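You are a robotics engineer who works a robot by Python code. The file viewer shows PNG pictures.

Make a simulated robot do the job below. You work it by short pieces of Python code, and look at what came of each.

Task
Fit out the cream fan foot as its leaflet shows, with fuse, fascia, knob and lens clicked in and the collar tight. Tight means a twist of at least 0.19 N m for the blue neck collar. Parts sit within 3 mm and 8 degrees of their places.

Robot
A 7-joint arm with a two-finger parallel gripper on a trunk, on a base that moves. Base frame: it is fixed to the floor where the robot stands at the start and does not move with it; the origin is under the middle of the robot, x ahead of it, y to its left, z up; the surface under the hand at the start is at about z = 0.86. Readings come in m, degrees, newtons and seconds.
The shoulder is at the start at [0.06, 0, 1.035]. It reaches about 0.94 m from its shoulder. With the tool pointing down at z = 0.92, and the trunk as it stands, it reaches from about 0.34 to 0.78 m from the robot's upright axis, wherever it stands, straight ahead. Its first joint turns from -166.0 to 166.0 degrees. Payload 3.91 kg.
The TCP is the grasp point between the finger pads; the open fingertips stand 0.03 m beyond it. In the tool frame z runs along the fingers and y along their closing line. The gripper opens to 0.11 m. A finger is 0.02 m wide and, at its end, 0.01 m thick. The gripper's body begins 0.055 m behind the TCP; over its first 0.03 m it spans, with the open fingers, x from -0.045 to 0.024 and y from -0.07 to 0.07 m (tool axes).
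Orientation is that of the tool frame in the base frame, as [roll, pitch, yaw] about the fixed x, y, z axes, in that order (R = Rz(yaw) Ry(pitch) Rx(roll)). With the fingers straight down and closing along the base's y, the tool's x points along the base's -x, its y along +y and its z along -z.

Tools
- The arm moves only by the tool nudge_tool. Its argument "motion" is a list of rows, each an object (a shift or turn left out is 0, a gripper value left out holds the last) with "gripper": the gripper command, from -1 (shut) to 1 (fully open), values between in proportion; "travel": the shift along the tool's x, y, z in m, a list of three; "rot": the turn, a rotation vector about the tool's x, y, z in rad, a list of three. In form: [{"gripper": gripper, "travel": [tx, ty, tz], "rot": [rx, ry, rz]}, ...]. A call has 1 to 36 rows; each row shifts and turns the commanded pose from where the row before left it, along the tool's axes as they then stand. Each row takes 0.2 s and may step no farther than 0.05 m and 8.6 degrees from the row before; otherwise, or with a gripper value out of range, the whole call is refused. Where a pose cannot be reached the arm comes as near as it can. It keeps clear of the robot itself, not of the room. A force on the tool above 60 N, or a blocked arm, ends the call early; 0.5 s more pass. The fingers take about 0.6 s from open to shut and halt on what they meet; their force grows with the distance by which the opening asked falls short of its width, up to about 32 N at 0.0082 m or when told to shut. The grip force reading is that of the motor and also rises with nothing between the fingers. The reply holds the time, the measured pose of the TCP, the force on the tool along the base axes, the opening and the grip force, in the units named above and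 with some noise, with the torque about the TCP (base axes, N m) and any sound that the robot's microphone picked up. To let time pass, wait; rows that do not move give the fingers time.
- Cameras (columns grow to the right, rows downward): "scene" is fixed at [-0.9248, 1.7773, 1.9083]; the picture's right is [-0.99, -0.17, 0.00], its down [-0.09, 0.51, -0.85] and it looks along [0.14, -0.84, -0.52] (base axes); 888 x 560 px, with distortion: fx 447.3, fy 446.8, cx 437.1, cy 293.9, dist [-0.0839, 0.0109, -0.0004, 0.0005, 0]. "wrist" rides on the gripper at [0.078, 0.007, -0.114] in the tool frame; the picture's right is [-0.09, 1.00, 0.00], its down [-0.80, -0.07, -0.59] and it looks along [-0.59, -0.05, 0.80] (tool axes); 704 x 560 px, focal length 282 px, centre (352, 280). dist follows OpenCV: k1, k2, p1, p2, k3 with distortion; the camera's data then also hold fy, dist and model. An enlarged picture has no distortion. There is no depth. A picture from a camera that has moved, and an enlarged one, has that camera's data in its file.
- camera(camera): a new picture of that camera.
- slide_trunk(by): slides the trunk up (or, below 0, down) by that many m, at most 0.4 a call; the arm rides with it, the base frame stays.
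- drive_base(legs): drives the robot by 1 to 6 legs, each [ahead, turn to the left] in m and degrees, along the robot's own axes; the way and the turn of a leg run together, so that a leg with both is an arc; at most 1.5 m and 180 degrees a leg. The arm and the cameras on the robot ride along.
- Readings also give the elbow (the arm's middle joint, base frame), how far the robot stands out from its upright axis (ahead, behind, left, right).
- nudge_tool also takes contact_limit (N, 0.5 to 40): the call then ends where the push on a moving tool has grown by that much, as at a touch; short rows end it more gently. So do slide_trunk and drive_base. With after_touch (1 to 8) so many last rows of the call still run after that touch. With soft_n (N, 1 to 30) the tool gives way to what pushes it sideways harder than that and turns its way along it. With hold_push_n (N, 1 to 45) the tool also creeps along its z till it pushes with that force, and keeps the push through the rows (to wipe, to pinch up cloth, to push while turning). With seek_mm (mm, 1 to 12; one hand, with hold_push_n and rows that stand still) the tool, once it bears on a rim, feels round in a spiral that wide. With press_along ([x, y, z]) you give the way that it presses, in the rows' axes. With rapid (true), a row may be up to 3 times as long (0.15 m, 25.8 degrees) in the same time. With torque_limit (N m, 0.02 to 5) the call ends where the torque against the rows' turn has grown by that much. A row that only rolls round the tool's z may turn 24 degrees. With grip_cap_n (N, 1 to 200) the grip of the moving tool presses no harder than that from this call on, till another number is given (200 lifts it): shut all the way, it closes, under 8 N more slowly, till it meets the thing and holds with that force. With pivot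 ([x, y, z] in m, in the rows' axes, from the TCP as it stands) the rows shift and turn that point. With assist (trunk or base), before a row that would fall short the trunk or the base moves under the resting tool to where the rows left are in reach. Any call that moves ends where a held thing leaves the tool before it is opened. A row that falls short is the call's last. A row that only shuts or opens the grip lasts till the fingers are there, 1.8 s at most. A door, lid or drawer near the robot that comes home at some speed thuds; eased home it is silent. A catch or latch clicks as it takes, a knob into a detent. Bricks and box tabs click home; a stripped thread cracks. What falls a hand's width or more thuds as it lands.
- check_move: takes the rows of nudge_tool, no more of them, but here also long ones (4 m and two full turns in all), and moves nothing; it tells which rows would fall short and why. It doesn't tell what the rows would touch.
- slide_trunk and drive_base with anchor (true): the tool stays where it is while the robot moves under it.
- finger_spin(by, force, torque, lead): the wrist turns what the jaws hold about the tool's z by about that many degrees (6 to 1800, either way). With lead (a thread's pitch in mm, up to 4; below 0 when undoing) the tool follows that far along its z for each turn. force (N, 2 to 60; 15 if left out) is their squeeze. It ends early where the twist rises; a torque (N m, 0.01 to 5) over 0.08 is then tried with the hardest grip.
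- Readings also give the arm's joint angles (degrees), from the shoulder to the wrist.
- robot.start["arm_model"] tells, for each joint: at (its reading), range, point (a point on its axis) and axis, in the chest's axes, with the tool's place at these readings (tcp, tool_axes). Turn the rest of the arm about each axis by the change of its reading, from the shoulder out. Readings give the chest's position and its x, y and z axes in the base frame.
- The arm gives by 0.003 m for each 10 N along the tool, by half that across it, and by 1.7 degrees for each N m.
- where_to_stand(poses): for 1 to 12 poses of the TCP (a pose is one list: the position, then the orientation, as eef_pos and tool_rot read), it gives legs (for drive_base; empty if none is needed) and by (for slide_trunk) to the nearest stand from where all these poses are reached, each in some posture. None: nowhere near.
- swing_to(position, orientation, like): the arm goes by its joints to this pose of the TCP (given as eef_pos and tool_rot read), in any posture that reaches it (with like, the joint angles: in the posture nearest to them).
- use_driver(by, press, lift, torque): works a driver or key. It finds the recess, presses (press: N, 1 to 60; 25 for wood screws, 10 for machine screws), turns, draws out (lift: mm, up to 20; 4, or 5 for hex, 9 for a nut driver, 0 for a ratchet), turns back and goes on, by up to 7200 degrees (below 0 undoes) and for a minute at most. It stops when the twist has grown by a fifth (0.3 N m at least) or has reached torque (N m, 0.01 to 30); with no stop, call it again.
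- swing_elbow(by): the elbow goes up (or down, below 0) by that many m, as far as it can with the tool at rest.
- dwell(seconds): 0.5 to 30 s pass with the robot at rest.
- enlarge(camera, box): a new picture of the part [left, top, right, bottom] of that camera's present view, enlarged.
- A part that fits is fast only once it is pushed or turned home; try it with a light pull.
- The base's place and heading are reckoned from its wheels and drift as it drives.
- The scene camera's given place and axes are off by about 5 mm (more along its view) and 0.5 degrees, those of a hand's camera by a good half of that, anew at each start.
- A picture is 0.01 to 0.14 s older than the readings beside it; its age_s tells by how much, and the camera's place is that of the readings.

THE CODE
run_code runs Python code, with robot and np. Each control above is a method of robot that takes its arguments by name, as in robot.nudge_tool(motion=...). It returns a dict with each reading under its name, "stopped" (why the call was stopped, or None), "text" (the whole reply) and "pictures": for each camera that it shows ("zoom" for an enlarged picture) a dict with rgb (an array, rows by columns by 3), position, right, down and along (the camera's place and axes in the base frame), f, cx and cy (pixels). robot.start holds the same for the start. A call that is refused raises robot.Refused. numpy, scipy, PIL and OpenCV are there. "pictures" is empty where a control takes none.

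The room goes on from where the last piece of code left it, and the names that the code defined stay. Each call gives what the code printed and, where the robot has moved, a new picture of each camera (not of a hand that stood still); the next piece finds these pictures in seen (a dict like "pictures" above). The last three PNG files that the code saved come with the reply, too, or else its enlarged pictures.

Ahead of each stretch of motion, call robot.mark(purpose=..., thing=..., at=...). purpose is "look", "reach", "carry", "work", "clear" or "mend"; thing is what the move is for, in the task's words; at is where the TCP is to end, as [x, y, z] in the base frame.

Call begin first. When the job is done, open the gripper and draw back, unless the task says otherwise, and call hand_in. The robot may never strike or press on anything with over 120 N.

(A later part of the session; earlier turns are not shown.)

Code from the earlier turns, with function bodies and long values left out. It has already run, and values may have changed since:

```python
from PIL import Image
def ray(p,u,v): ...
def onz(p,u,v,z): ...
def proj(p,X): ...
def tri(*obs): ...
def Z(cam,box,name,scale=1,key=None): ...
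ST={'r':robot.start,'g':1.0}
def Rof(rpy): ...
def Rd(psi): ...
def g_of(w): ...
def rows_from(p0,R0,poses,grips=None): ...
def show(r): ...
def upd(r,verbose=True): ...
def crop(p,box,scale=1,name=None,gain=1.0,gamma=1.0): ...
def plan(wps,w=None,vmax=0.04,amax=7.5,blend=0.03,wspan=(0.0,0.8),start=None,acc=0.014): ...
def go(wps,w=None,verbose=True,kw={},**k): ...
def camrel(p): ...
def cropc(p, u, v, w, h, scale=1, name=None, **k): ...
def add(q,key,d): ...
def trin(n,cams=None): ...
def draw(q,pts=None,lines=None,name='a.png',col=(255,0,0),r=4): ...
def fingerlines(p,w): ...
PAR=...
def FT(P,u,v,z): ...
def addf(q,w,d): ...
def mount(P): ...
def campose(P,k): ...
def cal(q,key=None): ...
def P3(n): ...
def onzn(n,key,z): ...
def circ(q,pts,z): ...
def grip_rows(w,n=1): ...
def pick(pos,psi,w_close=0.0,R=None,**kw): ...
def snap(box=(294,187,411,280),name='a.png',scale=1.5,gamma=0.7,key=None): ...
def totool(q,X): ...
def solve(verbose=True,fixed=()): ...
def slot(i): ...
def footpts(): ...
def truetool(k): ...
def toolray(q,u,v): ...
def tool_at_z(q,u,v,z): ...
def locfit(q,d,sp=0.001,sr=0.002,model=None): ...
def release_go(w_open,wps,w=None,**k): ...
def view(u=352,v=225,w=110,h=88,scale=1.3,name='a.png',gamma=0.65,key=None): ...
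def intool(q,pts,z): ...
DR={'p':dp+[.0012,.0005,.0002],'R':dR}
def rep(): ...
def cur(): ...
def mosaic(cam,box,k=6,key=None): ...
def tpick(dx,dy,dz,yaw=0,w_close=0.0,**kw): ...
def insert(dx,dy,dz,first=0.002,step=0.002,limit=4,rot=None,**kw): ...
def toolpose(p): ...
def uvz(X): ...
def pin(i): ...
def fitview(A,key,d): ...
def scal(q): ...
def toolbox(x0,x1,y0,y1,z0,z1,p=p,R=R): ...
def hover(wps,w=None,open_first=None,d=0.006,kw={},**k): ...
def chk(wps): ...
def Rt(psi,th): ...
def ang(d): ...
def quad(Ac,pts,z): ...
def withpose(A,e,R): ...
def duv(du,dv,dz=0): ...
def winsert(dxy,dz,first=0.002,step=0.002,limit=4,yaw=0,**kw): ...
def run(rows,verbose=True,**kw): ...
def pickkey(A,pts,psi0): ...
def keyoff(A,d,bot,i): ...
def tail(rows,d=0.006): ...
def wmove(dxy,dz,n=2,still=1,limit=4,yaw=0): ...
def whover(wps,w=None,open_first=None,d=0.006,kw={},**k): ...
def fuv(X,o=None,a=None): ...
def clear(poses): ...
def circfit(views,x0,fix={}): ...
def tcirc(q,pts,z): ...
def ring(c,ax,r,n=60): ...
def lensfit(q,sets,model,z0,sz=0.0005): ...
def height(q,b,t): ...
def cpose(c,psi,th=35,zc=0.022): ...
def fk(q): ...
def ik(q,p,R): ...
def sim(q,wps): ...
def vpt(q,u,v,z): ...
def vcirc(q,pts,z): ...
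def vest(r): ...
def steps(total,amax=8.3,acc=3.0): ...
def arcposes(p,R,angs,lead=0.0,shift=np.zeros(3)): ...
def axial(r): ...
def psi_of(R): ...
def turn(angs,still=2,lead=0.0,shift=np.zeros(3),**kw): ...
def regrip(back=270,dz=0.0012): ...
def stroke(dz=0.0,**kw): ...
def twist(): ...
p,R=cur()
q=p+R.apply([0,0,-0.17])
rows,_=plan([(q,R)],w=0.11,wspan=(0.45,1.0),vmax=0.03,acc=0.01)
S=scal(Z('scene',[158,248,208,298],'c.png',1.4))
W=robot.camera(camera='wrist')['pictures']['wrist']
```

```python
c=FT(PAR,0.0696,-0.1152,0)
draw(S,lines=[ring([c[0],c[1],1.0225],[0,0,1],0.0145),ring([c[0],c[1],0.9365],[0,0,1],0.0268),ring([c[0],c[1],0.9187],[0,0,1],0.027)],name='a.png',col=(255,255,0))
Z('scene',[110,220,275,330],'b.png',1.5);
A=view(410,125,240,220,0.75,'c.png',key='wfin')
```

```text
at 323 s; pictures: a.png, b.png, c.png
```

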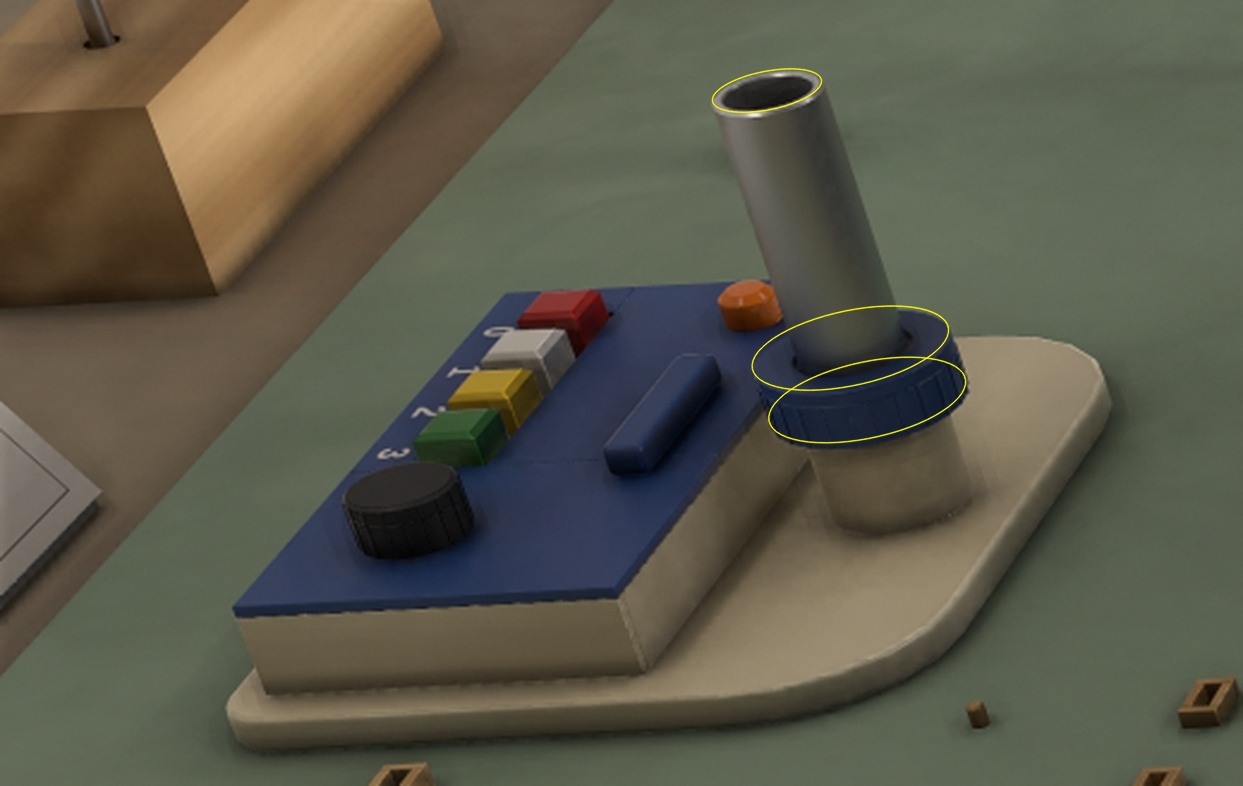

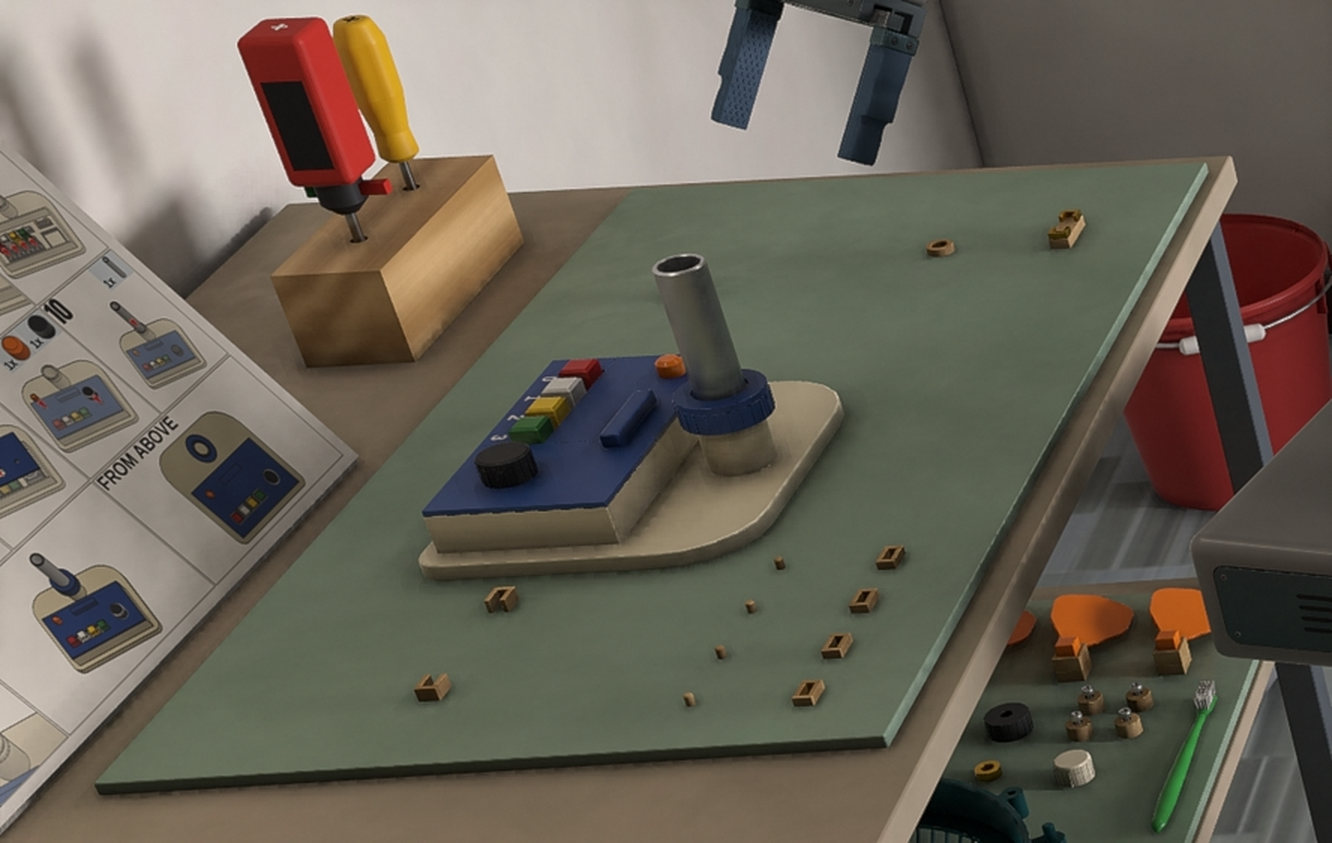

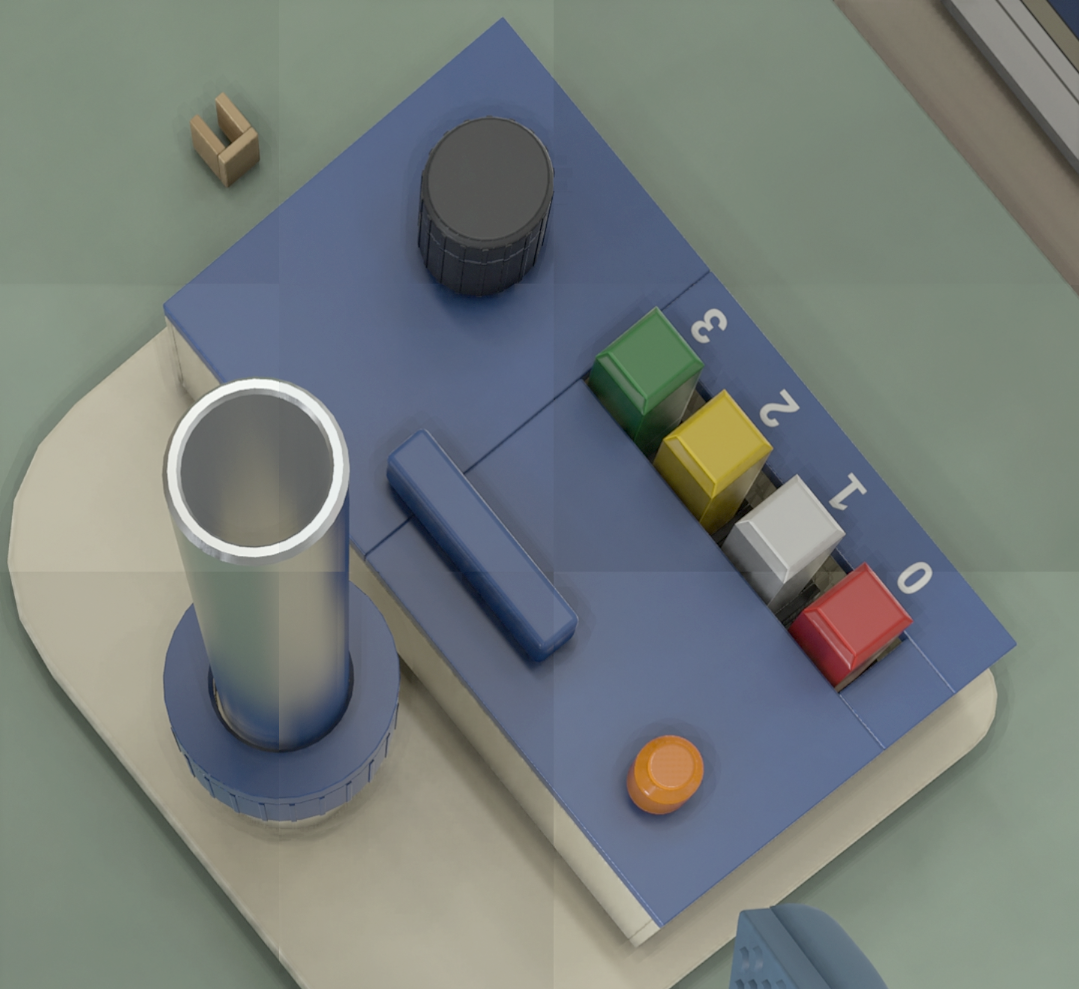

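Request:
hand_in()

```text
Handed in.
```

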